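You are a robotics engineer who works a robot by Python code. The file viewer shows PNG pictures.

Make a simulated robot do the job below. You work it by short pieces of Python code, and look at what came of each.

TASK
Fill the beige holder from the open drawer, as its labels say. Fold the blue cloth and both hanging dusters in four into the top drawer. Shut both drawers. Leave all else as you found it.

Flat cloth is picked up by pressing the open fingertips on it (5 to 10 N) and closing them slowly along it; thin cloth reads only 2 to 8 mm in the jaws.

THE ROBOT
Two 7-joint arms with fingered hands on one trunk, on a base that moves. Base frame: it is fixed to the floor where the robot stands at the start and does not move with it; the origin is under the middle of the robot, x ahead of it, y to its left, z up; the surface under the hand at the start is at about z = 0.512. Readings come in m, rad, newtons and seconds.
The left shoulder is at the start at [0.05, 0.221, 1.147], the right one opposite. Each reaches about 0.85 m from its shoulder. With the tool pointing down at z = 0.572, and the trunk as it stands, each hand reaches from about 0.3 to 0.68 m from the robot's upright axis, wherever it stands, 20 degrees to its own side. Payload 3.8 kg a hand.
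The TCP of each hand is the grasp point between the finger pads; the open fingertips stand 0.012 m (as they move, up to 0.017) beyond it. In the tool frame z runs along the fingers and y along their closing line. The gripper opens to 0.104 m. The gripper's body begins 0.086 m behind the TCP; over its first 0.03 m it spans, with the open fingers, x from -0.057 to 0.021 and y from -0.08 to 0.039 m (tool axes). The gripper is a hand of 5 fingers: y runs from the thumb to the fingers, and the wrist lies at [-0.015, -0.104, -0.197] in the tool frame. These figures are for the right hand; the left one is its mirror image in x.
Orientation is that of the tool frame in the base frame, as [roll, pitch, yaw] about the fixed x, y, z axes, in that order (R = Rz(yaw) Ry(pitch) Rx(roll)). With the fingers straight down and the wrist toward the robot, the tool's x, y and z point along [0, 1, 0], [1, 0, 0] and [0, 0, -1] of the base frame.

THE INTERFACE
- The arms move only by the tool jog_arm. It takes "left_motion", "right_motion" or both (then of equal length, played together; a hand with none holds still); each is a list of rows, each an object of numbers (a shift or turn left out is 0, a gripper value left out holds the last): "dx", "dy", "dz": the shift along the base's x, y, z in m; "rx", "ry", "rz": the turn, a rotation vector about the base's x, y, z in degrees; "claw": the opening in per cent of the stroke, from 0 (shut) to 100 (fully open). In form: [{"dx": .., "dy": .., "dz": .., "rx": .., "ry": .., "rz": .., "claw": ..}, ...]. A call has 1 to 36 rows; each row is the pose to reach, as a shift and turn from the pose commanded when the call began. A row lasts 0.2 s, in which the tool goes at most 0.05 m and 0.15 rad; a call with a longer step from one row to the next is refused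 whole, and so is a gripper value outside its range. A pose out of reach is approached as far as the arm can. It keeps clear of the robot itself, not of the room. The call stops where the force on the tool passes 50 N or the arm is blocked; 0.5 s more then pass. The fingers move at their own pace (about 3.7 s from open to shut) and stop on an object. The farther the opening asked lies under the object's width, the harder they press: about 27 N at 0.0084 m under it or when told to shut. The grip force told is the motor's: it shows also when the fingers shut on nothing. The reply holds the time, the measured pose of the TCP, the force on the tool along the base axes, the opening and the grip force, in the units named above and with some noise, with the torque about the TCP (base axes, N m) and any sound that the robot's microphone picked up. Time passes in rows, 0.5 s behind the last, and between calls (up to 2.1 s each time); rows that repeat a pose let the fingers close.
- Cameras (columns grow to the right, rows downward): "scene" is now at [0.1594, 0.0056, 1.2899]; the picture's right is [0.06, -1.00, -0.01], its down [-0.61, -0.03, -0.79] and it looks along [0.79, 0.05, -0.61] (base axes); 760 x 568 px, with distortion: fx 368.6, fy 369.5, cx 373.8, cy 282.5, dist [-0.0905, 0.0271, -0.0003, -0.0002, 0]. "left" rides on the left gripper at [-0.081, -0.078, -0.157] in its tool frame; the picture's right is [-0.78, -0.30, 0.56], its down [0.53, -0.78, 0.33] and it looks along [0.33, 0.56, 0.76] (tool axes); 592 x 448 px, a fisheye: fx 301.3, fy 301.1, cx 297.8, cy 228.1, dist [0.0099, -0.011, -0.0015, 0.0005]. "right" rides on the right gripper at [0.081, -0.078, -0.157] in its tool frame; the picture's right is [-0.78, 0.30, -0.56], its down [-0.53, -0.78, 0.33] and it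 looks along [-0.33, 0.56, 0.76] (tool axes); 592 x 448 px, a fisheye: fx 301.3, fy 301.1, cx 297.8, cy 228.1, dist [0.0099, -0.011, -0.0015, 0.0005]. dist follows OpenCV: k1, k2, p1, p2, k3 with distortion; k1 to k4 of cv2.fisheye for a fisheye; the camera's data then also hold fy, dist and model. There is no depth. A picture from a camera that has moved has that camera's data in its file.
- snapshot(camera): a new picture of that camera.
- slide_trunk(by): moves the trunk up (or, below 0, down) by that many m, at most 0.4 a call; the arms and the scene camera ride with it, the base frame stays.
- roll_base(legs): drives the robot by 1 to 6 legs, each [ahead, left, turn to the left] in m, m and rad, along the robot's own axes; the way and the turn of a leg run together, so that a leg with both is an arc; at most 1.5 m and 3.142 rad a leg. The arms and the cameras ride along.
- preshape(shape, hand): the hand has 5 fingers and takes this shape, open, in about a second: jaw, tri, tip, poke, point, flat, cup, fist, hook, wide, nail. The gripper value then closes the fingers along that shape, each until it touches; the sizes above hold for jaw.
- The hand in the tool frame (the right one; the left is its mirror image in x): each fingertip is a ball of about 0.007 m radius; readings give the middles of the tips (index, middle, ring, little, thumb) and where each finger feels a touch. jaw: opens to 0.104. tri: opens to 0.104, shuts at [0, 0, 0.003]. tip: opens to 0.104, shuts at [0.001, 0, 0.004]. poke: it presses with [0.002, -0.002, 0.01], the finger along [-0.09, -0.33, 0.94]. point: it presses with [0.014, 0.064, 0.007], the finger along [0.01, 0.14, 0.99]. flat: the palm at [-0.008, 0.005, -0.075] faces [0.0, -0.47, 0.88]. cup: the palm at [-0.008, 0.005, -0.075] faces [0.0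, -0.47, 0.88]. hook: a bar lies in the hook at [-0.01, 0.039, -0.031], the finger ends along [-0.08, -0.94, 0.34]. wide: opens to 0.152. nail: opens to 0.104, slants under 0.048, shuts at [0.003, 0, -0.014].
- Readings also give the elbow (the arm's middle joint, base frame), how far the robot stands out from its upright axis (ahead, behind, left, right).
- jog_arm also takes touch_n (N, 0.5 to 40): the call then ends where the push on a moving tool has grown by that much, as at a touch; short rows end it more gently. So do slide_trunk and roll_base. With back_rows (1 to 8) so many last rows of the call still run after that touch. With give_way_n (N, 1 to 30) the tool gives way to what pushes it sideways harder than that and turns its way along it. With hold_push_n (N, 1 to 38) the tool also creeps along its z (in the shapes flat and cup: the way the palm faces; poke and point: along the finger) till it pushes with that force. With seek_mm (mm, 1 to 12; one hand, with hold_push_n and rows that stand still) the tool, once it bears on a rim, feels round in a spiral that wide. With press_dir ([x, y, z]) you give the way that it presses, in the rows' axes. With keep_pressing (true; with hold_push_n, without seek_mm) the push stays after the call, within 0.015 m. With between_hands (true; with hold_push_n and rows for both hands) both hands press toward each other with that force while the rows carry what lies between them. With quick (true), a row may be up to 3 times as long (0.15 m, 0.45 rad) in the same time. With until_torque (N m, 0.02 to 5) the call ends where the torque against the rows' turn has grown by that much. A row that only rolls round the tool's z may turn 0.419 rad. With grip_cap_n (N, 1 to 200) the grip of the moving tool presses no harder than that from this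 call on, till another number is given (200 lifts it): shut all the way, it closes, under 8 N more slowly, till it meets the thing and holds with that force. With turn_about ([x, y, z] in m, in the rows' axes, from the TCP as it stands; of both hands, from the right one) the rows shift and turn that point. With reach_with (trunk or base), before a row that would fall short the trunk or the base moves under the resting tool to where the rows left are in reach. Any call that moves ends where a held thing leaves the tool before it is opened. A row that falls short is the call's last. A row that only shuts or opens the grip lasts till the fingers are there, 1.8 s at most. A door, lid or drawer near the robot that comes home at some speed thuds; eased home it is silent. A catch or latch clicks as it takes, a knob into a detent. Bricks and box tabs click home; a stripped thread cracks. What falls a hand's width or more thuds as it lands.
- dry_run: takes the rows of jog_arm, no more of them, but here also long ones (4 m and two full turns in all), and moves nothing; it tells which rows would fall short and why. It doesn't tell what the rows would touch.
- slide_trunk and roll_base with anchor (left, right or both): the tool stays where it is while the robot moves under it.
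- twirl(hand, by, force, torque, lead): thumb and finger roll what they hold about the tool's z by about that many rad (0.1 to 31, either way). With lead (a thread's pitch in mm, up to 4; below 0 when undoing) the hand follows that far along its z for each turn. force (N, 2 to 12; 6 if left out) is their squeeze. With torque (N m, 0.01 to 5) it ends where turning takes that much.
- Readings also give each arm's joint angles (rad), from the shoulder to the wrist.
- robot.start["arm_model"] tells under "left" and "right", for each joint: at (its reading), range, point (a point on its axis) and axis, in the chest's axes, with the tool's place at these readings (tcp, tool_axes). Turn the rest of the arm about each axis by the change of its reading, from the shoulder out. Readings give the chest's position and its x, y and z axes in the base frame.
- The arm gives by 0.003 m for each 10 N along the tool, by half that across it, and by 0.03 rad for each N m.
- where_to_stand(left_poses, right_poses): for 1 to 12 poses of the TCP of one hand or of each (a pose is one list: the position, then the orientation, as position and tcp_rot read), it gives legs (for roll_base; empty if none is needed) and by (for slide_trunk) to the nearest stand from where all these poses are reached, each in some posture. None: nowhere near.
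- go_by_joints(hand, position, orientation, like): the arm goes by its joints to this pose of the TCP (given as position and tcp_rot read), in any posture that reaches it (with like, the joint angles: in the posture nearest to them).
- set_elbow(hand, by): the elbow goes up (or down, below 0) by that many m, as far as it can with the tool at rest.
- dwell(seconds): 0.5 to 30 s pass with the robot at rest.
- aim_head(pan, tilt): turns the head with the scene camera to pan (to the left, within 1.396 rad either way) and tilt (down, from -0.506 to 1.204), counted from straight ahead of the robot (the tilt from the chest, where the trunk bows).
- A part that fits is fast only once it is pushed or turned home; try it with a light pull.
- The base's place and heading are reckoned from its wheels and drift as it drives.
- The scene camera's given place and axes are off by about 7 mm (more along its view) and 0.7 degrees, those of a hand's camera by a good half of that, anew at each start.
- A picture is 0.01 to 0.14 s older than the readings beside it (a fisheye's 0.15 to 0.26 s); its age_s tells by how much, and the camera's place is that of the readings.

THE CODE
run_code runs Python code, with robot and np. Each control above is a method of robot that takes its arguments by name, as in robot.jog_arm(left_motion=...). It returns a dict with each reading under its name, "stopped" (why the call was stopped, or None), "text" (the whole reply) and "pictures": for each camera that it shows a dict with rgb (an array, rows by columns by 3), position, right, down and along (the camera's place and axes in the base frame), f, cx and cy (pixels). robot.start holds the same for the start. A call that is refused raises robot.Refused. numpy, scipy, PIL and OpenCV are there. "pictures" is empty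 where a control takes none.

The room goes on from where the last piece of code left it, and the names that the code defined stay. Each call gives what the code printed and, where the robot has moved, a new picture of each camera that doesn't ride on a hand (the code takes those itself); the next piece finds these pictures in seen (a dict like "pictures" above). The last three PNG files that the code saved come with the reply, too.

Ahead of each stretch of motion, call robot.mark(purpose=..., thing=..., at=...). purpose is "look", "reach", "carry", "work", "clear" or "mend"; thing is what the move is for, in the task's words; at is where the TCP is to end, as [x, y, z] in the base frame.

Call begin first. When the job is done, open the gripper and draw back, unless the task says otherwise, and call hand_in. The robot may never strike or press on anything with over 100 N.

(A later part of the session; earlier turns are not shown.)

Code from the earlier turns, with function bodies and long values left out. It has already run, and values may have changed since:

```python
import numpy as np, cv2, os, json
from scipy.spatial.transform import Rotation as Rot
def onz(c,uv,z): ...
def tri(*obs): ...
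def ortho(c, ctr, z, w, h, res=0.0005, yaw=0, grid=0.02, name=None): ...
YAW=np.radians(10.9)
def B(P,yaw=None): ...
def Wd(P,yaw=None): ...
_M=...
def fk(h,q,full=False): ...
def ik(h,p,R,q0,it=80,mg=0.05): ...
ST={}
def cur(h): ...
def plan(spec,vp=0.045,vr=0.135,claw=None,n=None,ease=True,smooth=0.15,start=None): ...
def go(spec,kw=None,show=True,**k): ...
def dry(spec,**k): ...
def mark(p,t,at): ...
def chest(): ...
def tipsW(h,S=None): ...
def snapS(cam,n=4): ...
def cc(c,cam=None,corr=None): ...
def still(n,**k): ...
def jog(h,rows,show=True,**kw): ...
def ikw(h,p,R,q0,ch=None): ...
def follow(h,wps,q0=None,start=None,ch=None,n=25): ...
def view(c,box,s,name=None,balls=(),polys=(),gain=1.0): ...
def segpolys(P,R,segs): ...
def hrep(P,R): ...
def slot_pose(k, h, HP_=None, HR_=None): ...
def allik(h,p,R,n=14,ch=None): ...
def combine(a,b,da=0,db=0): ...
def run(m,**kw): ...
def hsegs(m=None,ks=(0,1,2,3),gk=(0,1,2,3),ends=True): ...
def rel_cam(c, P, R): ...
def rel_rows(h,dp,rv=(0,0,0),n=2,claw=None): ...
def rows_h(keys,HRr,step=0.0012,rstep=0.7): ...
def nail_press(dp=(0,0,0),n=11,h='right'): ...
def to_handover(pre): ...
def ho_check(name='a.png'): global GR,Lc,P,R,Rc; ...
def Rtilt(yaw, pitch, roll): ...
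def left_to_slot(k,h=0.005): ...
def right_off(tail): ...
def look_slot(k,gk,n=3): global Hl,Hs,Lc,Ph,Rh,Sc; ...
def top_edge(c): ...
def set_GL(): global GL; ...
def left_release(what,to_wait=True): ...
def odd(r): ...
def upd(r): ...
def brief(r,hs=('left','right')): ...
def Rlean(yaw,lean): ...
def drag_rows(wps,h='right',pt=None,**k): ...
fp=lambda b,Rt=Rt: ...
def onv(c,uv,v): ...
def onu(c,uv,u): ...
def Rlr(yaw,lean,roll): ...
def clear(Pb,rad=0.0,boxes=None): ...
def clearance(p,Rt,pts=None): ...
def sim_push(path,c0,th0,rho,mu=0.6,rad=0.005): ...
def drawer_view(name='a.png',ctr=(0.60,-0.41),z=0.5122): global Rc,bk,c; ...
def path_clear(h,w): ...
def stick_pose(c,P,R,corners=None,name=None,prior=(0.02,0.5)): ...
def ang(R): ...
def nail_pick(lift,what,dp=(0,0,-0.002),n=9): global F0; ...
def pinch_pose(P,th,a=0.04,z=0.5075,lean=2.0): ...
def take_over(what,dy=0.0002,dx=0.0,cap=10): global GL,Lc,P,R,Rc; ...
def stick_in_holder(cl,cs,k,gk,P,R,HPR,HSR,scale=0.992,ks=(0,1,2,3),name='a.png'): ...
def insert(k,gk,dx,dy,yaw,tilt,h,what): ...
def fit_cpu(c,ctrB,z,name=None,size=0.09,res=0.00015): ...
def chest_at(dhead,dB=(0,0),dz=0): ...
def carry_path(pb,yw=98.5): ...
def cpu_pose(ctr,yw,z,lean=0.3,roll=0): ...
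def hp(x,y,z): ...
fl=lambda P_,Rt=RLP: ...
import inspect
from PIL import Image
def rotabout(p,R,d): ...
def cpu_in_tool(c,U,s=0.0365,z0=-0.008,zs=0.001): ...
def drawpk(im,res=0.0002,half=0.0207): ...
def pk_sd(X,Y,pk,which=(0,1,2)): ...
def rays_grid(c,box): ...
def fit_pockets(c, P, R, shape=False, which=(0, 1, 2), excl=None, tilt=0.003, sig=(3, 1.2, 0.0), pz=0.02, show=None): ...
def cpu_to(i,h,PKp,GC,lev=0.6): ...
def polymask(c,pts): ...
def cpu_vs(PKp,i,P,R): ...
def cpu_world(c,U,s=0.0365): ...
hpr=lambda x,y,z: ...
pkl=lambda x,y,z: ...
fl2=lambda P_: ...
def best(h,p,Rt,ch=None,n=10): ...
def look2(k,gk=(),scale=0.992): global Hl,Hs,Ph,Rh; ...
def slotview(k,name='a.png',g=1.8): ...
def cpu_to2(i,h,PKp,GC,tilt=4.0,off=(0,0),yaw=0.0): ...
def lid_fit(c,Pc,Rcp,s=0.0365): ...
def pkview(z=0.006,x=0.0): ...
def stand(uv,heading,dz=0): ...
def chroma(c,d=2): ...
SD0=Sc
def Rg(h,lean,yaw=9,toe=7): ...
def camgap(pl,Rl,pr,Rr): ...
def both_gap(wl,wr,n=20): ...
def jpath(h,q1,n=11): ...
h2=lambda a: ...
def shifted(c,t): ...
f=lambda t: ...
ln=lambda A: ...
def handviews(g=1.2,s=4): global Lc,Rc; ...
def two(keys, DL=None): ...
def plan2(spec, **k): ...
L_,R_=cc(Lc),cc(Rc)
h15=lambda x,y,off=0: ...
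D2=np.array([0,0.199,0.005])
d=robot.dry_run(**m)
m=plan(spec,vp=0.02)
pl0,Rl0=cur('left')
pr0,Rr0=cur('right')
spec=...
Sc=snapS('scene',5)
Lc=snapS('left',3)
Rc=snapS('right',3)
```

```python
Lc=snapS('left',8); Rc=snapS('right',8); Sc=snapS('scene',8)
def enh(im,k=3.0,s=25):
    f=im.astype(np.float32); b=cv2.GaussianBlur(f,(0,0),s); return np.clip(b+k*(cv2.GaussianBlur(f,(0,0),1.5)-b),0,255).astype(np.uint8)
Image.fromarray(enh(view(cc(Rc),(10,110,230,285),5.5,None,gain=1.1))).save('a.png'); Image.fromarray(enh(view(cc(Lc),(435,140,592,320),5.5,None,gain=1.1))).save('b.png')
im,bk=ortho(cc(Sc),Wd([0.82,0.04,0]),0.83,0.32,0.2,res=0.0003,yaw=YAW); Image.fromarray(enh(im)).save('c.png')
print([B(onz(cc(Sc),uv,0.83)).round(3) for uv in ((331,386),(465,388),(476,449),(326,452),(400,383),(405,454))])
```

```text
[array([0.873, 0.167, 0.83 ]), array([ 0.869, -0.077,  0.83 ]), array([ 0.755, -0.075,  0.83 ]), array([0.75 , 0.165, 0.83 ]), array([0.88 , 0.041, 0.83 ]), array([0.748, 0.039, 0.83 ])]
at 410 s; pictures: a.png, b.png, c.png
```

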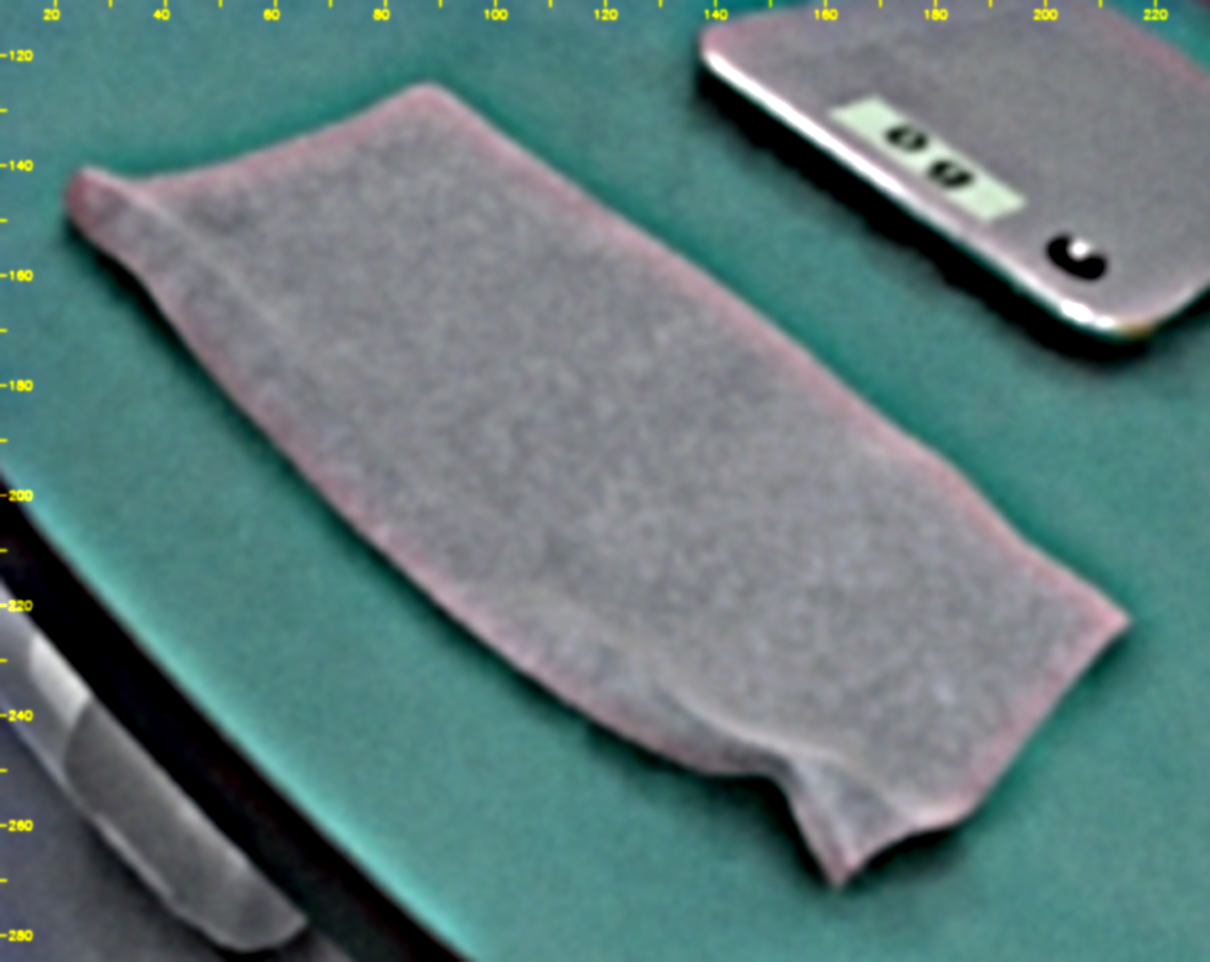

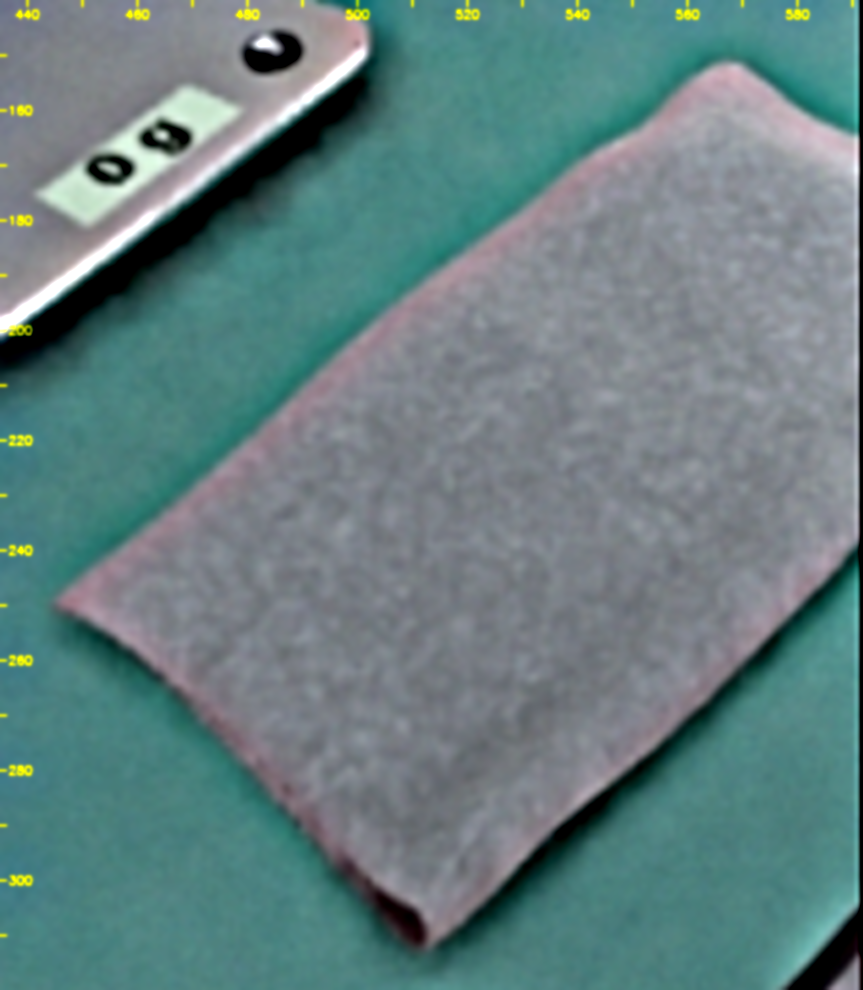

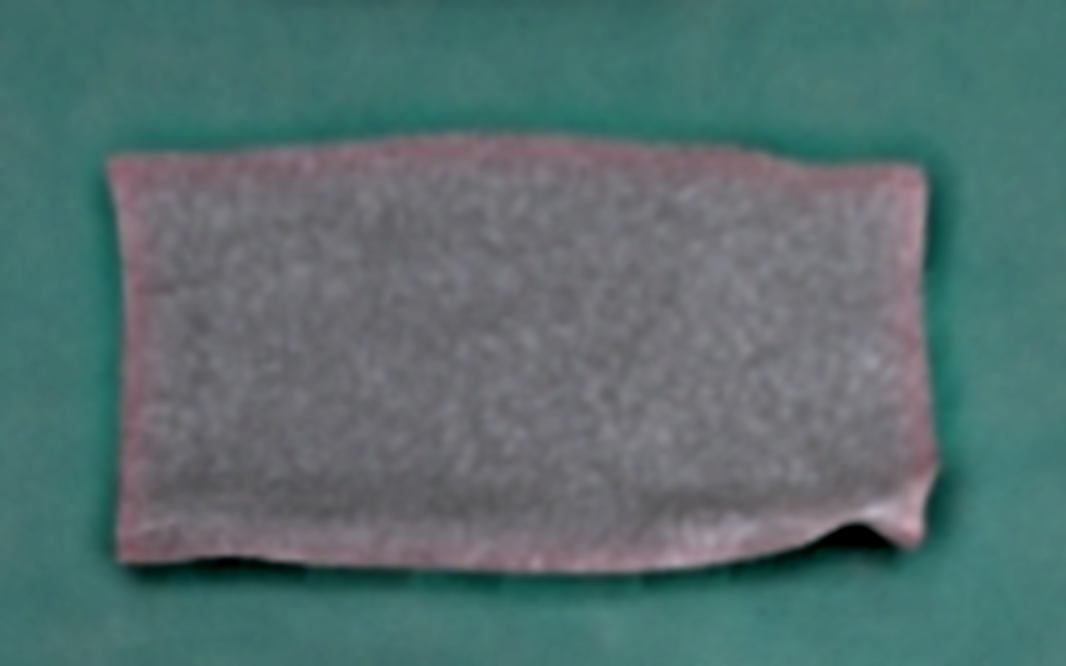

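```python
print([B(onz(cc(SD0),uv,0.709)).round(3) for uv in ((618,514),(690,513))])
HB=np.array([0.685,-0.41,0.709])
def hpose(u,lean,yaw=0,d=0.008):
    Rt=Rlean(yaw,lean); return Wd([u,HB[1],HB[2]])+Rt.apply([0,0,d]),Rt
pre=hpose(HB[0],65,d=-0.05)
w=[(Wd([0.64,-0.30,0.86]),Rlean(5,45)),pre]
q,e,mm,ze,pts=follow('right',w); print(q.round(2),e,mm,pts[3]); print(path_clear('right',w),clearance(*hpose(HB[0],65)))
st=pre
for u,ln in ((0.685,65),(0.60,60),(0.5,50),(0.42,40),(0.345,35)):
    q,e,mm,ze,pts=follow('right',[hpose(u,ln)],q,st); st=hpose(u,ln); print(u,q.round(2),round(e,4),round(mm,2),pts[3].round(2),clearance(*st,pts))
dry({'right':w+[hpose(0.685,65),hpose(0.6,60),hpose(0.5,50),hpose(0.345,35)]})
```

```text
[array([ 0.686, -0.339,  0.709]), array([ 0.684, -0.469,  0.709])]
[-0.11  1.01 -1.3   1.06 -1.65 -1.62  2.95] 0.06639948877812801 0.04999999999999982 [ 0.3894 -0.3649  1.0929]
[0.078 0.088 0.05 ] [0.039 0.112 0.058]
0.685 [ 0.    0.93 -1.3   0.96 -1.64 -1.51  2.95] 0.0771 0.05 [ 0.41 -0.35  1.08] [0.039 0.112 0.058 0.098]
0.6 [-0.16  0.99 -1.3   1.04 -1.65 -1.59  2.95] 0.0771 0.05 [ 0.38 -0.36  1.09] [0.106 0.056 0.032 0.083]
0.5 [-0.29  1.05 -1.4   1.12 -1.6  -1.64  2.95] 0.0685 0.05 [ 0.36 -0.37  1.11] [0.086 0.088 0.07  0.123]
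0.42 [-0.41  1.09 -1.45  1.17 -1.57 -1.64  2.95] 0.0576 0.05 [ 0.34 -0.38  1.12] [0.064 0.154 0.124 0.183]
0.345 [-0.53  1.05 -1.46  1.13 -1.57 -1.67  2.95] 0.0571 0.05 [ 0.32 -0.37  1.13] [0.1   0.218 0.179 0.24 ]
18 rows: right hand would fall short: row 7, 8, 9, 10, 11, 12, 13, 14, 15, 16, 17, 18 (row 7: joint 7 at its end (1 is at the shoulder); short by 0.028 m and 0.052 rad; another posture of the arm reaches the last pose; with reach_with the robot looks for a place from which the rows are in reach)
right fingertips at the last pose, as now bent (base frame): [[0.439, -0.325, 0.711], [0.442, -0.342, 0.711], [0.389, -0.368, 0.743], [0.387, -0.38, 0.748], [0.405, -0.34, 0.687]]
at 410 s; pictures: scene
```

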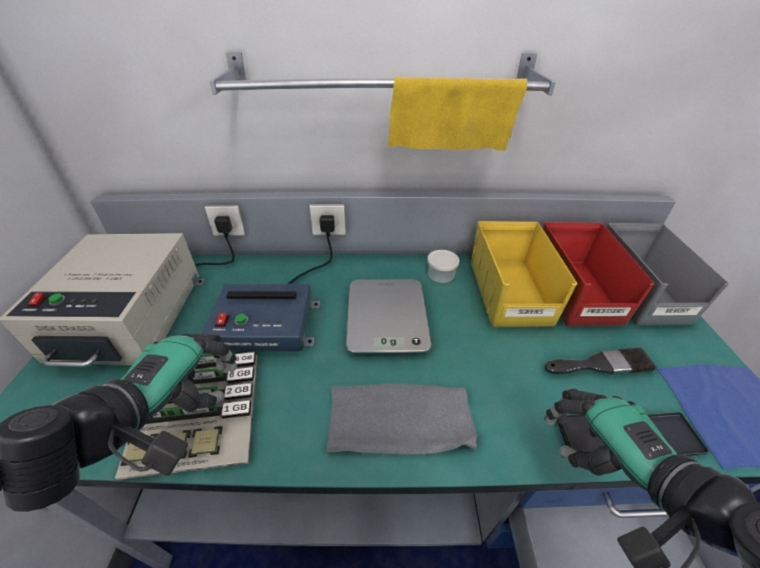

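```python
for o in allik('right',*pre,n=16)[:8]: print(o)
def jclear(h,q1,n=15):
    q0=np.array(ST[h+'_joint angles']); cp,cR=chest(); o=[]
    for f in np.linspace(0,1,n):
        res=fk(h,q0+(q1-q0)*f,True); p=cp+cR@res[0]; Rt=Rot.from_matrix(cR@res[1]); o.append(np.r_[B(p),clearance(p,Rt,B(cp+res[2]@cR.T))])
    return np.array(o).round(2)
for q0 in ([-0.3,0.9,-0.9,1.3,-1.2,-1.3,2.2],[-0.5,0.6,-0.3,1.3,-0.6,-1.2,1.0]):
    q,e,pts=ikw('right',*pre,np.array(q0)); print(q.round(2),e,pts[3]); 
    print(follow('right',[hpose(0.685,65),hpose(0.6,60),hpose(0.5,50),hpose(0.345,35)],q,pre)[:3]); print(jclear('right',q,8))
```

```text
[-0.1   1.01 -1.31  1.06 -1.65 -1.62  2.95] 0.06634648307422786 [ 0.3898 -0.365   1.093 ]
(array([-0.536 ,  1.0527, -1.4578,  1.132 , -1.5716, -1.6738,  2.952 ]), np.float64(0.07471881120056718), np.float64(0.04999999999999982))
[[ 0.72 -0.17  0.93  0.13  0.25  0.2   0.24]
 [ 0.74 -0.23  0.89  0.08  0.19  0.15  0.2 ]
 [ 0.76 -0.28  0.86  0.04  0.14  0.11  0.16]
 [ 0.77 -0.32  0.83  0.01  0.1   0.08  0.13]
 [ 0.77 -0.35  0.81  0.    0.09  0.06  0.12]
 [ 0.74 -0.36  0.79  0.01  0.11  0.08  0.14]
 [ 0.7  -0.38  0.77  0.03  0.15  0.12  0.14]
 [ 0.64 -0.39  0.76  0.09  0.11  0.09  0.09]]
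[-0.11  1.01 -1.3   1.06 -1.65 -1.62  2.95] 0.06643524897779003 [ 0.3891 -0.3648  1.0928]
(array([-0.536 ,  1.0527, -1.4578,  1.132 , -1.5716, -1.6738,  2.952 ]), np.float64(0.07485402942915347), np.float64(0.04999999999999982))
[[ 0.72 -0.17  0.93  0.13  0.25  0.2   0.24]
 [ 0.74 -0.23  0.89  0.08  0.19  0.15  0.2 ]
 [ 0.76 -0.28  0.86  0.04  0.14  0.11  0.16]
 [ 0.77 -0.32  0.83  0.01  0.1   0.08  0.13]
 [ 0.77 -0.34  0.81  0.    0.09  0.06  0.12]
 [ 0.74 -0.36  0.79  0.01  0.11  0.08  0.14]
 [ 0.7  -0.38  0.77  0.03  0.15  0.12  0.14]
 [ 0.64 -0.39  0.76  0.09  0.11  0.09  0.09]]
at 410 s; pictures: none, as the robot has not moved
```

```python
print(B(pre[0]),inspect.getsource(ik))
for yw in (0,-25,-45):
  for ln in (30,45,65):
    o=allik('right',*hpose(0.685,ln,yw),n=12); o2=allik('right',*hpose(0.345,ln,yw),n=12)
    print(yw,ln,clearance(*hpose(0.685,ln,yw)),[(a,b.tolist()) for a,b,c_ in o[:2]],'|',[(a,b.tolist()) for a,b,c_ in o2[:1]])
```

```text
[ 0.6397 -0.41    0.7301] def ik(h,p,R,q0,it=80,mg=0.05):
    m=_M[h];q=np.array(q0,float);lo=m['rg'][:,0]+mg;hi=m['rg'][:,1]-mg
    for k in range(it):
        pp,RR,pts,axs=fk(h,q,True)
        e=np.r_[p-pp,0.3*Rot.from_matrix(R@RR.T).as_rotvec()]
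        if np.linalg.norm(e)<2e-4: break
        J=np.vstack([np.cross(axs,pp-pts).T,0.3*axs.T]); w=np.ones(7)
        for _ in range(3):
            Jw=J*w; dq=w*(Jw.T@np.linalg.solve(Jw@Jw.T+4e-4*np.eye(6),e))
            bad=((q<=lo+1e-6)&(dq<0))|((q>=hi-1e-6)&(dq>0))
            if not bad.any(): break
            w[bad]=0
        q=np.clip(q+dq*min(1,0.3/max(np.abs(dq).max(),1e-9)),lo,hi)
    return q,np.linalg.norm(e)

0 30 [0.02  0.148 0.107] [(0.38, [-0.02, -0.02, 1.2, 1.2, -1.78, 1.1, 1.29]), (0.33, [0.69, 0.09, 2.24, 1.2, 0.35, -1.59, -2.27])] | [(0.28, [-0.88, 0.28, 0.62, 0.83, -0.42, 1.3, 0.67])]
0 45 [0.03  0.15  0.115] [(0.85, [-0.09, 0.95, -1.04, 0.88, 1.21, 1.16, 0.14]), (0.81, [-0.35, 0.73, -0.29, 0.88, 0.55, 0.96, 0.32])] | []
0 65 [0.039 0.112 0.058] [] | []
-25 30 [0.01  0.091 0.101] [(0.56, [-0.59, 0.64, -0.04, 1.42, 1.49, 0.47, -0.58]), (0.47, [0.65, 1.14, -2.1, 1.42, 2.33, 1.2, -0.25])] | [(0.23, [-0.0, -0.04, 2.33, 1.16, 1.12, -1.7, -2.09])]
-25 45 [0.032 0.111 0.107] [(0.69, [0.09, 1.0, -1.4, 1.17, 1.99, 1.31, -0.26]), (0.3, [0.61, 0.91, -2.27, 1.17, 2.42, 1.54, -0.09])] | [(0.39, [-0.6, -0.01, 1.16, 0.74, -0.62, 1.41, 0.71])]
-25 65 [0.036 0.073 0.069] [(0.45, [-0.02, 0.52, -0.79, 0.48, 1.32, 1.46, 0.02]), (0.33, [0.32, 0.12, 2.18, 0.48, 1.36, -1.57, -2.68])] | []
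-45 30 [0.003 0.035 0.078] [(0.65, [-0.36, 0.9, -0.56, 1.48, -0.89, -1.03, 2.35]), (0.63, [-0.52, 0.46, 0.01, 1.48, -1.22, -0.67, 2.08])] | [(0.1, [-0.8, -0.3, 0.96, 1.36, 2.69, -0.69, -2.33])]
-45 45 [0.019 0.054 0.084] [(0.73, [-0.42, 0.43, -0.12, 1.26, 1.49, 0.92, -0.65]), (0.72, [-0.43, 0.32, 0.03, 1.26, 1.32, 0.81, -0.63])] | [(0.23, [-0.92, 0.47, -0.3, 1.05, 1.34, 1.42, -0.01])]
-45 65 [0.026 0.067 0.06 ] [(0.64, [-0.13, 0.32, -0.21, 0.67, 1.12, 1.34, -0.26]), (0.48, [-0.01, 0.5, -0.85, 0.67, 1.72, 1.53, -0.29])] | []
at 410 s; pictures: none, as the robot has not moved
```

```python
for dz in (0,-0.06,-0.10):
    ch=chest_at(0,(0,0),dz)
    for yw0,yw1,l0,l1 in ((0,0,48,38),(-10,-15,48,40),(-15,-25,50,42)):
        q,e,pts=ikw('right',*hpose(0.685,l0,yw0),np.array([-0.35,0.73,-0.29,0.88,0.55,0.96,0.32]),ch)
        q2,e2,mm,ze,pts=follow('right',[hpose(0.5,(l0+l1)/2,(yw0+yw1)/2),hpose(0.355,l1,yw1)],q,hpose(0.685,l0,yw0),ch)
        print(dz,yw0,yw1,q.round(2),round(e,4),'->',q2.round(2),round(e2,4),round(mm,2),pts[3].round(2))
print(_M['right']['rg'][1], [ (np.round(p_,3)) for p_ in B(chest()[0]+fk('right',np.array(ST['right_joint angles']),True)[2]@chest()[1].T)],B(cur('right')[0]))
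```

```text
0 0 0 [-0.3   0.69 -0.3   0.79  0.53  1.05  0.33] 0.0002 -> [-0.76  0.6  -0.29  0.54  0.55  1.55  0.37] 0.0002 0.36 [ 0.25 -0.29  1.08]
0 -10 -15 [-0.39  0.62 -0.17  0.95  0.66  0.92  0.17] 0.0001 -> [-0.89  0.51 -0.13  0.78  0.68  1.39  0.29] 0.0002 0.26 [ 0.22 -0.27  1.09]
0 -15 -25 [-0.39  0.55 -0.12  0.96  0.7   0.93  0.09] 0.0 -> [-0.93  0.42 -0.05  0.88  0.76  1.33  0.23] 0.0002 0.23 [ 0.2  -0.25  1.1 ]
-0.06 0 0 [-0.6   0.82 -0.12  1.21  0.67  0.9   0.23] 0.0 -> [-1.1   0.86 -0.4   1.04  0.9   1.51  0.17] 0.0002 0.05 [ 0.24 -0.35  1.1 ]
-0.06 -10 -15 [-0.65  0.69 -0.    1.33  0.78  0.78  0.06] 0.0001 -> [-1.1   0.19  0.51  1.18  0.06  1.16  0.55] 0.0002 0.05 [ 0.16 -0.2   1.07]
-0.06 -15 -25 [-0.64  0.61  0.03  1.34  0.81  0.78 -0.03] 0.0 -> [-1.1   0.1   0.51  1.26  0.18  1.08  0.47] 0.0002 0.05 [ 0.15 -0.18  1.07]
-0.1 0 0 [-0.78  0.88  0.01  1.41  0.76  0.83  0.18] 0.0002 -> [-1.1   0.15  0.77  1.24 -0.38  1.3   0.81] 0.0002 0.05 [ 0.16 -0.2   1.03]
-0.1 -10 -15 [-0.8   0.72  0.12  1.52  0.85  0.7  -0.  ] 0.0 -> [-1.1  -0.01  0.78  1.37 -0.28  1.12  0.79] 0.0002 0.05 [ 0.15 -0.15  1.03]
-0.1 -15 -25 [-0.77  0.63  0.14  1.53  0.88  0.7  -0.09] 0.0 -> [-1.1  -0.11  0.76  1.44 -0.16  1.01  0.71] 0.0002 0.05 [ 0.15 -0.12  1.03]
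[-0.4014  2.5656] [array([ 0.406, -0.064,  1.273]), array([ 0.406, -0.133,  1.273]), array([ 0.393, -0.22 ,  1.279]), array([ 0.38 , -0.426,  1.269]), array([ 0.441, -0.38 ,  1.192]), array([ 0.551, -0.236,  1.062]), array([ 0.598, -0.223,  1.037])] [ 0.7196 -0.1697  0.9301]
at 410 s; pictures: none, as the robot has not moved
```

```python
for tgt in ((Wd([0.62,-0.395,0.765]),Rlean(-10,48)),(Wd([0.56,-0.38,0.80]),Rlean(-10,45))):
    for q0 in ([-0.39,0.62,-0.17,1.1,0.66,0.92,0.17],[-0.2,1.0,-0.9,1.2,1.2,1.0,0.1]):
        q,e,pts=ikw('right',*tgt,np.array(q0)); print(q.round(2),round(e,4),pts[3]); print(jclear('right',q,9))
```

```text
[-0.85  0.66  0.03  1.4   0.77  0.89  0.04] 0.0001 [ 0.2477 -0.3133  1.1031]
[[ 0.72 -0.17  0.93  0.13  0.25  0.2   0.24]
 [ 0.71 -0.15  0.88  0.09  0.22  0.16  0.21]
 [ 0.71 -0.12  0.85  0.06  0.2   0.12  0.17]
 [ 0.71 -0.08  0.83  0.03  0.18  0.09  0.14]
 [ 0.72 -0.06  0.82  0.01  0.16  0.06  0.1 ]
 [ 0.73 -0.06  0.82  0.    0.14  0.04  0.08]
 [ 0.74 -0.12  0.8   0.    0.13  0.04  0.08]
 [ 0.72 -0.24  0.78  0.    0.16  0.09  0.14]
 [ 0.62 -0.39  0.77  0.1   0.16  0.14  0.14]]
[-0.56  1.13 -0.76  1.4   1.48  1.3  -0.18] 0.0 [ 0.3446 -0.3894  1.1428]
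[[ 0.72 -0.17  0.93  0.13  0.25  0.2   0.24]
 [ 0.67 -0.17  0.86  0.08  0.23  0.16  0.21]
 [ 0.63 -0.16  0.82  0.02  0.22  0.13  0.18]
 [ 0.61 -0.14  0.8   0.02  0.22  0.11  0.16]
 [ 0.61 -0.13  0.79  0.02  0.21  0.1   0.14]
 [ 0.63 -0.13  0.79  0.01  0.2   0.1   0.14]
 [ 0.66 -0.18  0.78  0.    0.2   0.11  0.16]
 [ 0.66 -0.27  0.77  0.03  0.21  0.14  0.17]
 [ 0.62 -0.39  0.77  0.1   0.16  0.14  0.14]]
[-1.1   0.46  0.28  1.63  0.52  0.79  0.17] 0.0002 [ 0.1845 -0.2714  1.1382]
[[ 0.72 -0.17  0.93  0.13  0.25  0.2   0.24]
 [ 0.71 -0.13  0.89  0.1   0.23  0.16  0.21]
 [ 0.7  -0.07  0.86  0.07  0.22  0.13  0.18]
 [ 0.7  -0.02  0.85  0.05  0.2   0.11  0.15]
 [ 0.7   0.01  0.86  0.04  0.18  0.09  0.12]
 [ 0.72 -0.    0.86  0.03  0.17  0.07  0.1 ]
 [ 0.72 -0.08  0.84  0.01  0.17  0.07  0.11]
 [ 0.68 -0.21  0.8   0.02  0.2   0.13  0.19]
 [ 0.56 -0.38  0.8   0.16  0.19  0.18  0.19]]
[-0.78  1.3  -0.78  1.63  1.58  1.47 -0.25] 0.0 [ 0.3506 -0.4098  1.1908]
[[ 0.72 -0.17  0.93  0.13  0.25  0.2   0.24]
 [ 0.65 -0.17  0.86  0.08  0.25  0.17  0.22]
 [ 0.59 -0.15  0.82  0.05  0.25  0.15  0.2 ]
 [ 0.56 -0.12  0.81  0.07  0.26  0.15  0.19]
 [ 0.55 -0.11  0.82  0.08  0.26  0.15  0.19]
 [ 0.56 -0.12  0.82  0.08  0.27  0.16  0.2 ]
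 [ 0.59 -0.16  0.82  0.07  0.27  0.18  0.22]
 [ 0.6  -0.26  0.8   0.09  0.24  0.19  0.19]
 [ 0.56 -0.38  0.8   0.16  0.19  0.18  0.19]]
at 410 s; pictures: none, as the robot has not moved
```

```python
tgt=(Wd([0.60,-0.40,0.915]),Rlean(-10,55))
for o in allik('right',*tgt,n=14)[:7]: print(o)
for q0 in ([-0.8,1.3,-0.6,1.8,1.5,1.3,-0.3],[-0.3,1.3,-1.2,1.8,1.9,1.3,-0.3]):
    q,e,pts=ikw('right',*tgt,np.array(q0)); print(q.round(2),round(e,4),pts[3]); print(jclear('right',q,9))
    print(follow('right',[hpose(0.685,48,-10,-0.05),hpose(0.685,48,-10),hpose(0.355,40,-15)],q,tgt)[:3])
```

```text
(0.33, array([ 0.58,  1.67, -2.16,  1.9 ,  1.67,  1.67, -0.24]), array([ 0.39, -0.43,  1.27]))
(0.29, array([ 0.15,  1.65, -1.76,  1.9 ,  1.7 ,  1.71, -0.23]), array([ 0.4 , -0.43,  1.27]))
(0.1, array([-0.48, -0.3 ,  1.16,  1.9 ,  2.06, -1.04, -1.76]), array([ 0.27, -0.07,  1.02]))
(0.09, array([-0.32,  1.66, -1.31,  1.9 , -1.41, -1.75,  2.92]), array([ 0.41, -0.43,  1.27]))
(0.06, array([ 0.57, -0.21,  2.15,  1.9 ,  1.22, -1.95, -1.7 ]), array([ 0.54, -0.1 ,  1.01]))
(0.05, array([ 2.92,  1.49,  1.74,  1.9 ,  1.73,  1.74, -0.23]), array([ 0.41, -0.43,  1.27]))
(0.05, array([ 0.98,  1.72, -2.51,  1.9 , -1.52, -1.62,  2.9 ]), array([ 0.37, -0.43,  1.27]))
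[-1.1   1.72 -0.61  1.9   1.82  1.84 -0.21] 0.0001 [ 0.442  -0.4246  1.2622]
[[ 0.72 -0.17  0.93  0.13  0.25  0.2   0.24]
 [ 0.64 -0.16  0.86  0.08  0.26  0.18  0.23]
 [ 0.56 -0.15  0.84  0.08  0.28  0.18  0.23]
 [ 0.52 -0.13  0.86  0.12  0.3   0.19  0.23]
 [ 0.52 -0.12  0.88  0.12  0.31  0.2   0.24]
 [ 0.56 -0.15  0.9   0.12  0.32  0.21  0.25]
 [ 0.59 -0.2   0.91  0.12  0.31  0.21  0.26]
 [ 0.62 -0.29  0.91  0.14  0.3   0.23  0.27]
 [ 0.6  -0.4   0.92  0.17  0.27  0.25  0.26]]
(array([-0.7782,  0.7129, -0.7181,  0.7811,  1.219 ,  1.555 ,  0.1752]), np.float64(0.0001905323834947956), np.float64(0.05167295702480601))
[-0.41  1.66 -1.23  1.9   1.74  1.75 -0.22] 0.0001 [ 0.4148 -0.4268  1.2661]
[[ 0.72 -0.17  0.93  0.13  0.25  0.2   0.24]
 [ 0.64 -0.16  0.86  0.08  0.26  0.18  0.23]
 [ 0.57 -0.14  0.84  0.08  0.28  0.18  0.22]
 [ 0.53 -0.12  0.86  0.11  0.29  0.19  0.22]
 [ 0.53 -0.12  0.88  0.12  0.31  0.2   0.23]
 [ 0.56 -0.14  0.9   0.11  0.31  0.2   0.24]
 [ 0.6  -0.2   0.9   0.12  0.31  0.21  0.26]
 [ 0.62 -0.29  0.91  0.14  0.3   0.23  0.27]
 [ 0.6  -0.4   0.92  0.17  0.27  0.25  0.26]]
(array([-0.5809,  0.8082, -1.2491,  0.781 ,  1.6195,  1.7067,  0.152 ]), np.float64(0.0001985569555981473), np.float64(0.2527905076227417))
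at 410 s; pictures: none, as the robot has not moved
```

```python
tgt=(Wd([0.58,-0.39,0.86]),Rlean(-10,48)); q,e,pts=ikw('right',*tgt,np.array([-0.5,1.5,-1.1,1.8,1.7,1.6,-0.22])); print(q.round(2),e,jclear('right',q,12)[:,3:].min(0))
mark("reach","top drawer's handle",hpose(0.685,48,-10)[0])
try:
    r=upd(robot.go_by_joints(hand='right',position=[float(v) for v in tgt[0]],orientation=[float(v) for v in tgt[1].as_euler('xyz')],like=[float(v) for v in q])); brief(r,('right',))
    pre=hpose(0.685,48,-10,-0.05)
    d=dry({'right':[pre,hpose(0.685,48,-10),hpose(0.355,40,-15)]})
    if 'every row' in d['text']:
        r=go({'right':[pre]},claw={'right':34})
        Rc=snapS('right',4); Sc=snapS('scene',4); Image.fromarray(np.uint8(Rc['rgb'])).resize((1184,896),Image.LANCZOS).save('r.png')
except robot.Refused as ex: print('refused',ex)
```

```text
[-0.53  1.54 -1.12  1.81  1.73  1.63 -0.24] 5.660135543342577e-06 [0.06 0.25 0.17 0.22]
t 414.2 stopped: None
  right B [ 0.5801 -0.3907  0.8606] F [1.1, 0.7, -0.1]  w 0.028 gf 0.0 elb [ 0.4  -0.42  1.24] q [-0.13  1.55 -1.52  1.81  1.73  1.65 -0.24] touch None
13 rows: every row is in reach
right fingertips at the last pose, as now bent (base frame): [[0.45, -0.329, 0.713], [0.449, -0.346, 0.713], [0.389, -0.357, 0.74], [0.383, -0.368, 0.745], [0.416, -0.334, 0.686]]
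t 415.6 stopped: None
  right B [ 0.6485 -0.4031  0.742 ] F [1.2, 1.0, -0.1]  w 0.0349 gf 0.1 elb [ 0.41 -0.39  1.13] q [-0.01  1.14 -1.43  1.26  1.71  1.41 -0.13] touch None
at 416 s; pictures: scene, r.png
```

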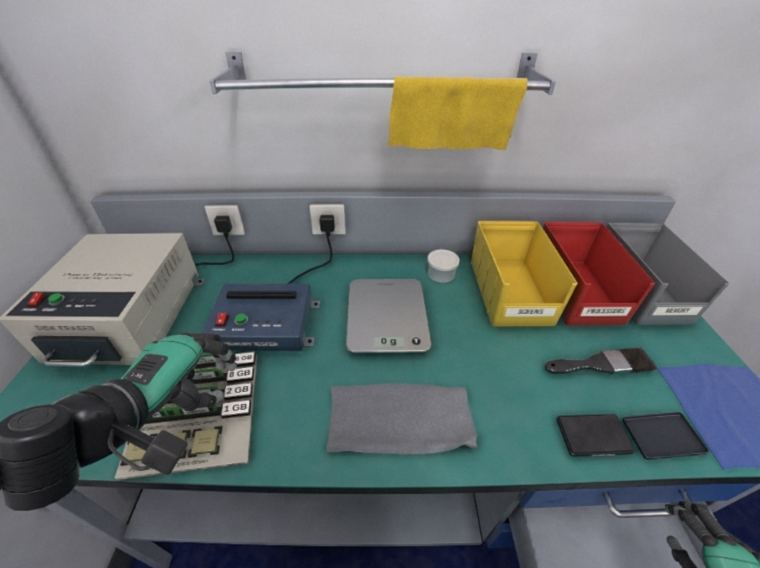

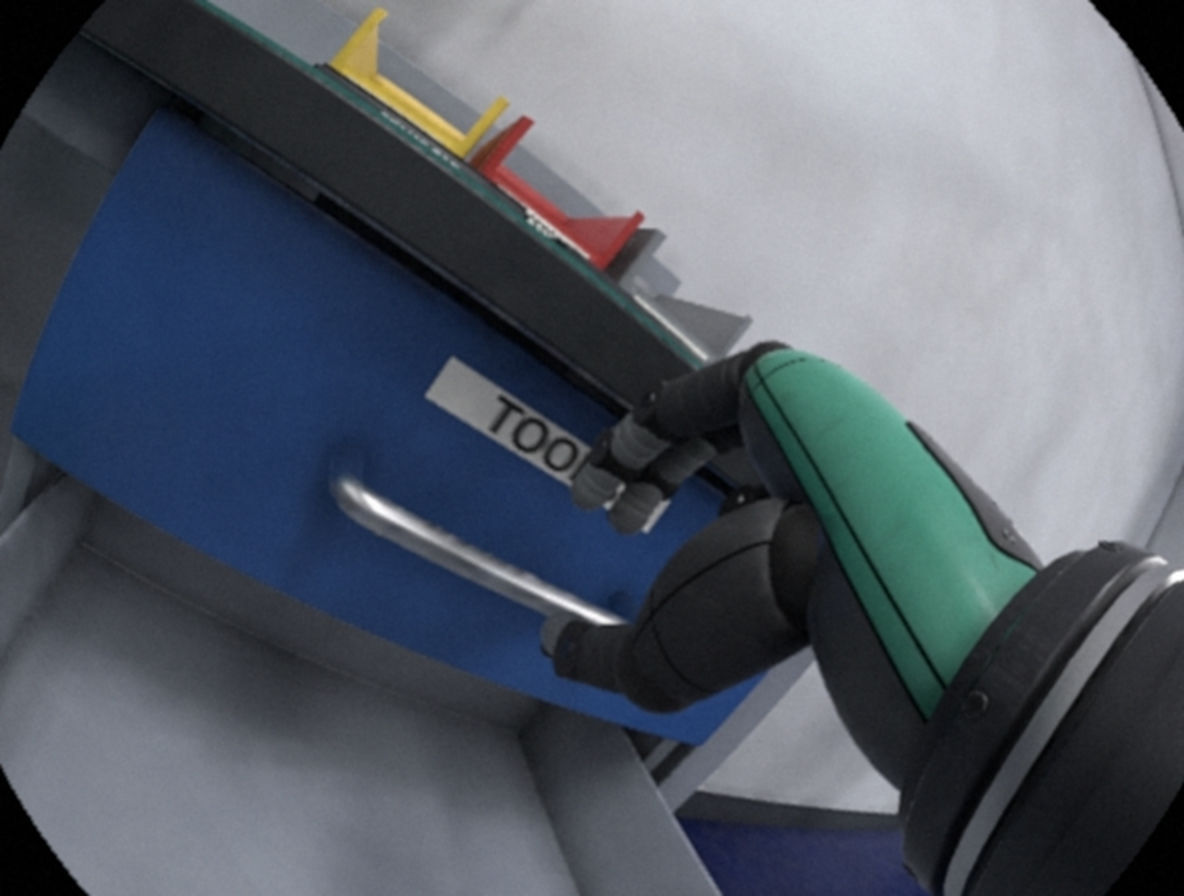

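```python
R_=cc(Rc)
print([onu(R_,h2(uv),0.685).round(4) for uv in ((365,506),(480,566),(600,615))])
print(B(tri((R_,h2((352,497))),(cc(Sc),(613,512)))[0]))
print('panel corners',[onu(R_,h2(uv),0.722).round(3) for uv in ((165,108),(12,432),(702,745))])
view(R_,(140,180,380,360),4.5,'a.png',tipsW('right')[[0,1,4]],[np.linspace(Wd([0.685,-0.33,0.709]),Wd([0.685,-0.48,0.709]),10)],gain=1.4)
```

```text
[array([ 0.685 , -0.341 ,  0.7088]), array([ 0.685 , -0.3899,  0.7083]), array([ 0.685 , -0.449 ,  0.7112])]
[ 0.6907 -0.3349  0.706 ]
panel corners [array([ 0.722, -0.199,  0.781]), array([ 0.722, -0.198,  0.64 ]), array([ 0.722, -0.623,  0.638])]
at 416 s; pictures: a.png
```

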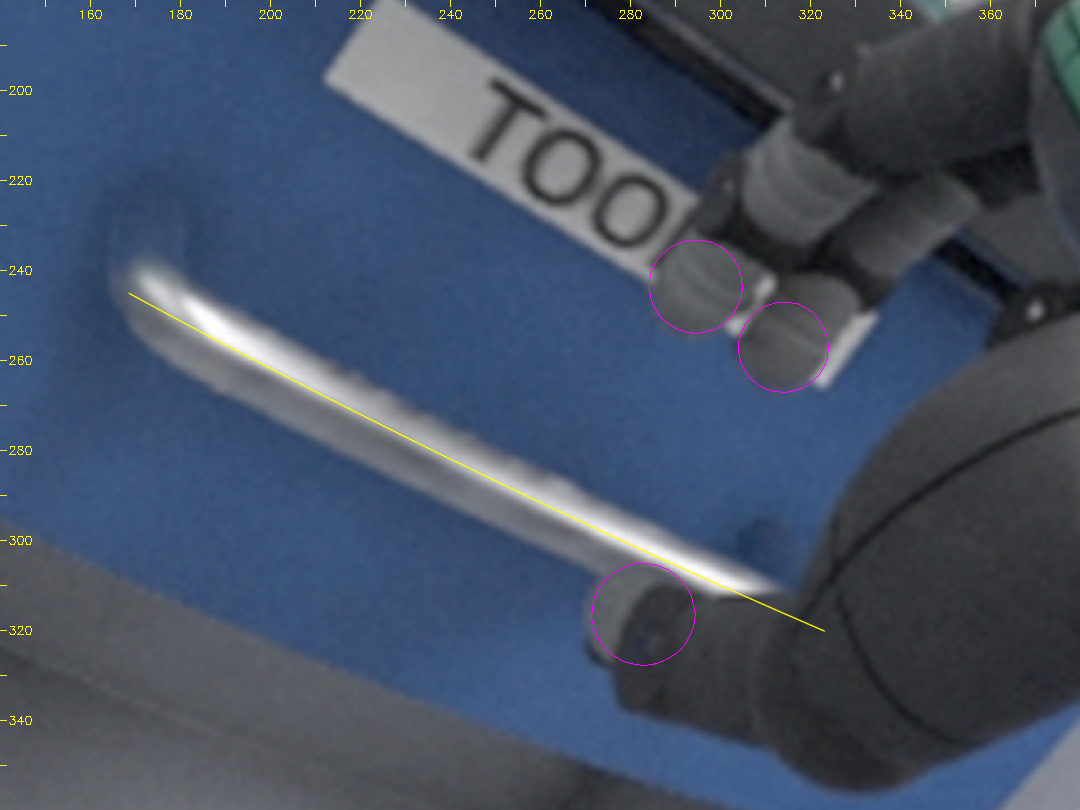

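```python
HB[2]=0.708; g0,Rg0=hpose(0.686,48,-10,0.007); g0=g0-Rg0.apply([0,0.002,0])
r=go({'right':[(g0,Rg0)]},vp=0.016,claw={'right':27})
r=jog('right',still(1,claw=0),grip_cap_n=25); print(r['right_fingertips'])
```

```text
t 416.9 stopped: None
  right B [ 0.6888 -0.4101  0.7018] F [0.0, 0.8, -0.2]  w 0.0272 gf 0.1 elb [ 0.42 -0.35  1.08] q [ 0.07  0.96 -1.4   0.95  1.66  1.31 -0.02] touch [None, [-0.0073, 0.0395, 0.0006], None, None, None]
t 418.4 stopped: None
  right B [ 0.6887 -0.4101  0.701 ] F [-0.3, 0.5, -3.7] [0.69, 0.94, -0.6] w 0.0 gf 24.6 elb [ 0.42 -0.35  1.08] q [ 0.07  0.96 -1.4   0.96  1.66  1.31 -0.03] touch [None, None, None, None, [0.0003, -0.0029, -0.0052]]
[[0.0082, 0.0049, 0.0028], [-0.0093, 0.0027, 0.0033], [-0.0247, -0.0072, -0.0558], [-0.0358, -0.0079, -0.0619], [0.0002, -0.0057, 0.0029]]
at 418 s; pictures: scene
```

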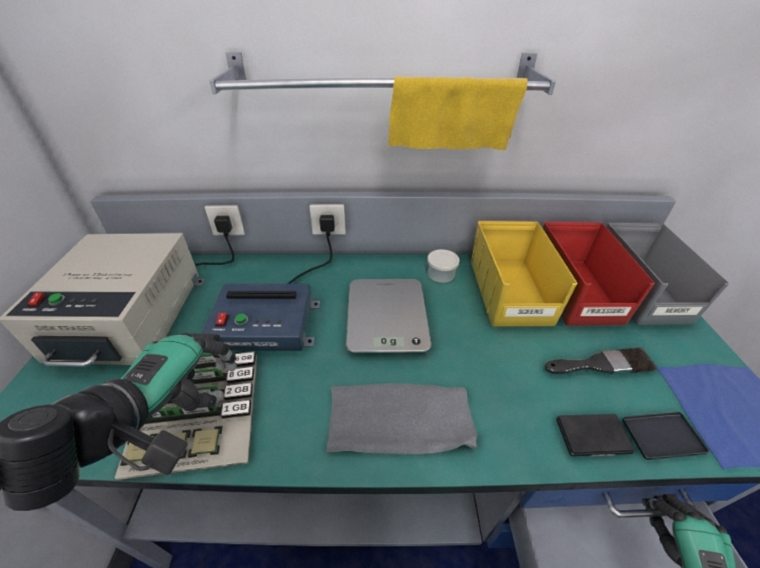

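```python
mark("work","top drawer",Wd([0.355,-0.41,0.701]))
p0,R0=cur('right')
rows=[dict(zip(['dx','dy','dz'],[float(v) for v in Wd([-s,0,0])])) for s in (0.004,0.010,0.017,0.025,0.033)]
r=jog('right',rows,touch_n=22); print(r['right_fingertips'])
Rc=snapS('right',3); Image.fromarray(np.uint8(Rc['rgb'])).resize((1184,896),Image.LANCZOS).save('r.png')
```

```text
t 420.2 stopped: None
  right B [ 0.6591 -0.4098  0.7001] F [2.4, 2.6, -1.1]  w 0.0 gf 24.9 elb [ 0.41 -0.36  1.08] q [ 0.01  0.96 -1.4   0.97  1.66  1.37 -0.02] touch [[0.004, 0.0091, -0.0128], None, None, None, None]
[[0.0048, 0.0044, 0.003], [-0.0088, 0.0011, 0.0021], [-0.0252, -0.0042, -0.065], [-0.0364, -0.006, -0.0697], [-0.0001, -0.0027, 0.0015]]
at 420 s; pictures: scene, r.png
```

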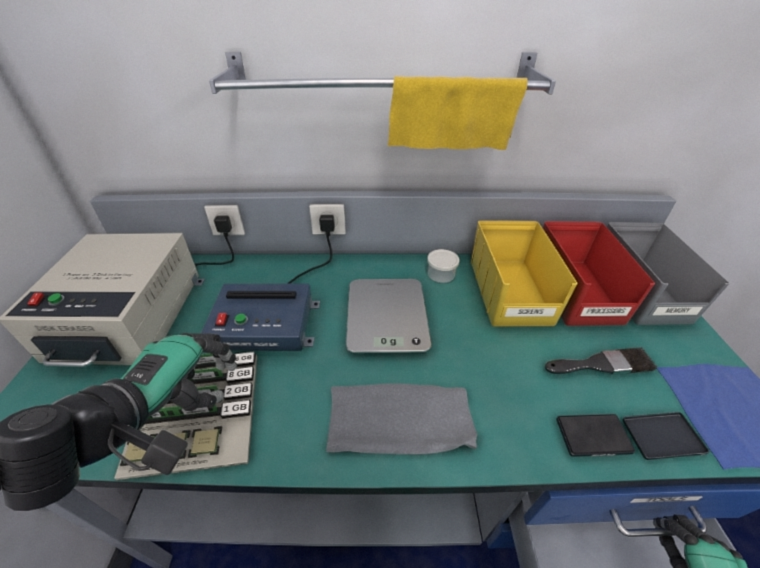

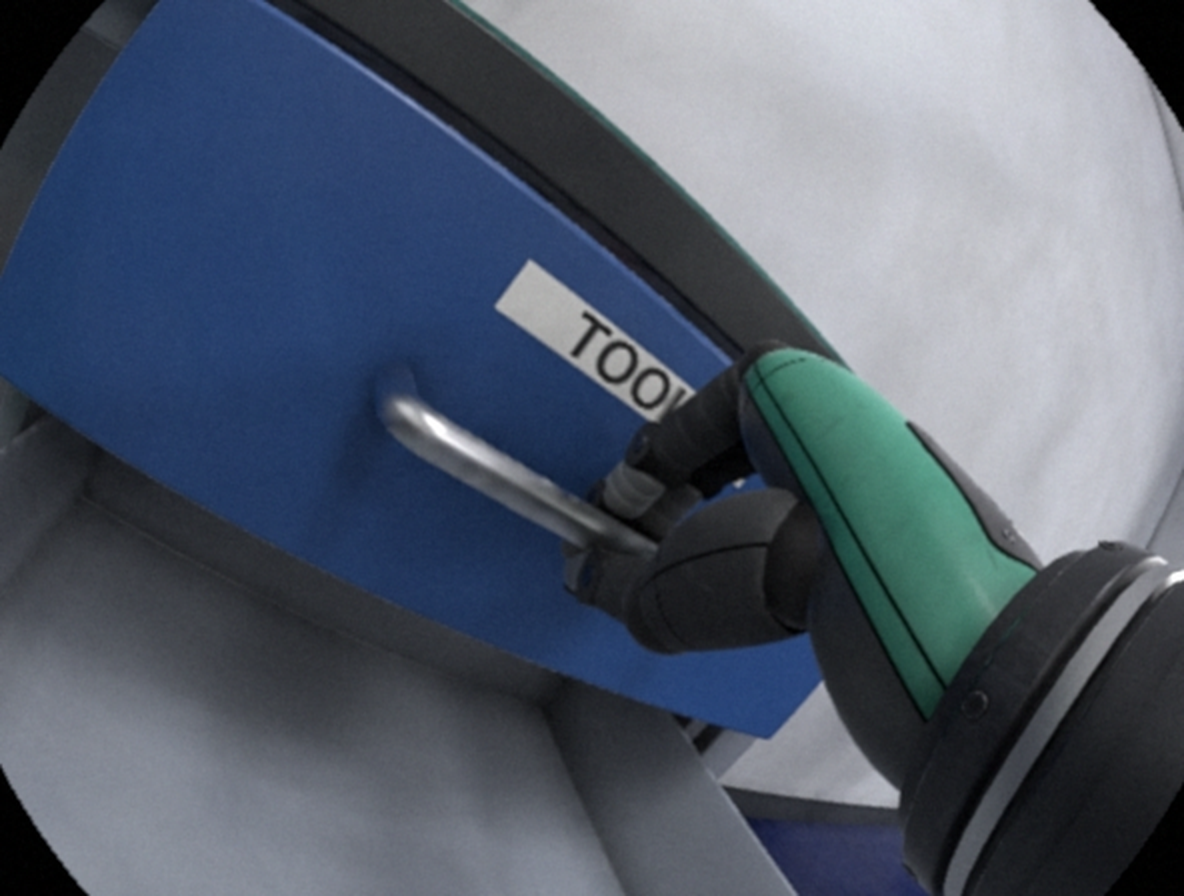

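```python
p0,R0=cur('right'); bar=p0+R0.apply([0,0.002,-0.012]); R1=Rlean(-11,44); p1=bar+Wd([-0.295,0,0])-R1.apply([0,0.002,-0.012])
m=plan({'right':[(p1,R1)]},vp=0.022); d=robot.dry_run(**m); print(len(m['right_motion']),d['text'][:100])
if 'every row' in d['text']:
    r=run(m); Rc=snapS('right',3); Image.fromarray(np.uint8(Rc['rgb'])).resize((1184,896),Image.LANCZOS).save('r.png')
```

```text
15 every row is in reach
right fingertips at the last pose, as now bent (base frame): [[0.437, -0.33, 0
t 423.6 stopped: None
  right B [ 0.3639 -0.4085  0.6998] F [0.9, 4.8, -1.7]  w 0.0 gf 24.9 elb [ 0.29 -0.29  1.05] q [-0.47  0.66 -1.45  0.48  1.72  1.81  0.28] touch [[0.009, 0.0083, -0.0143], [-0.0104, 0.0107, -0.0113], None, None, None]
at 424 s; pictures: scene, r.png
```

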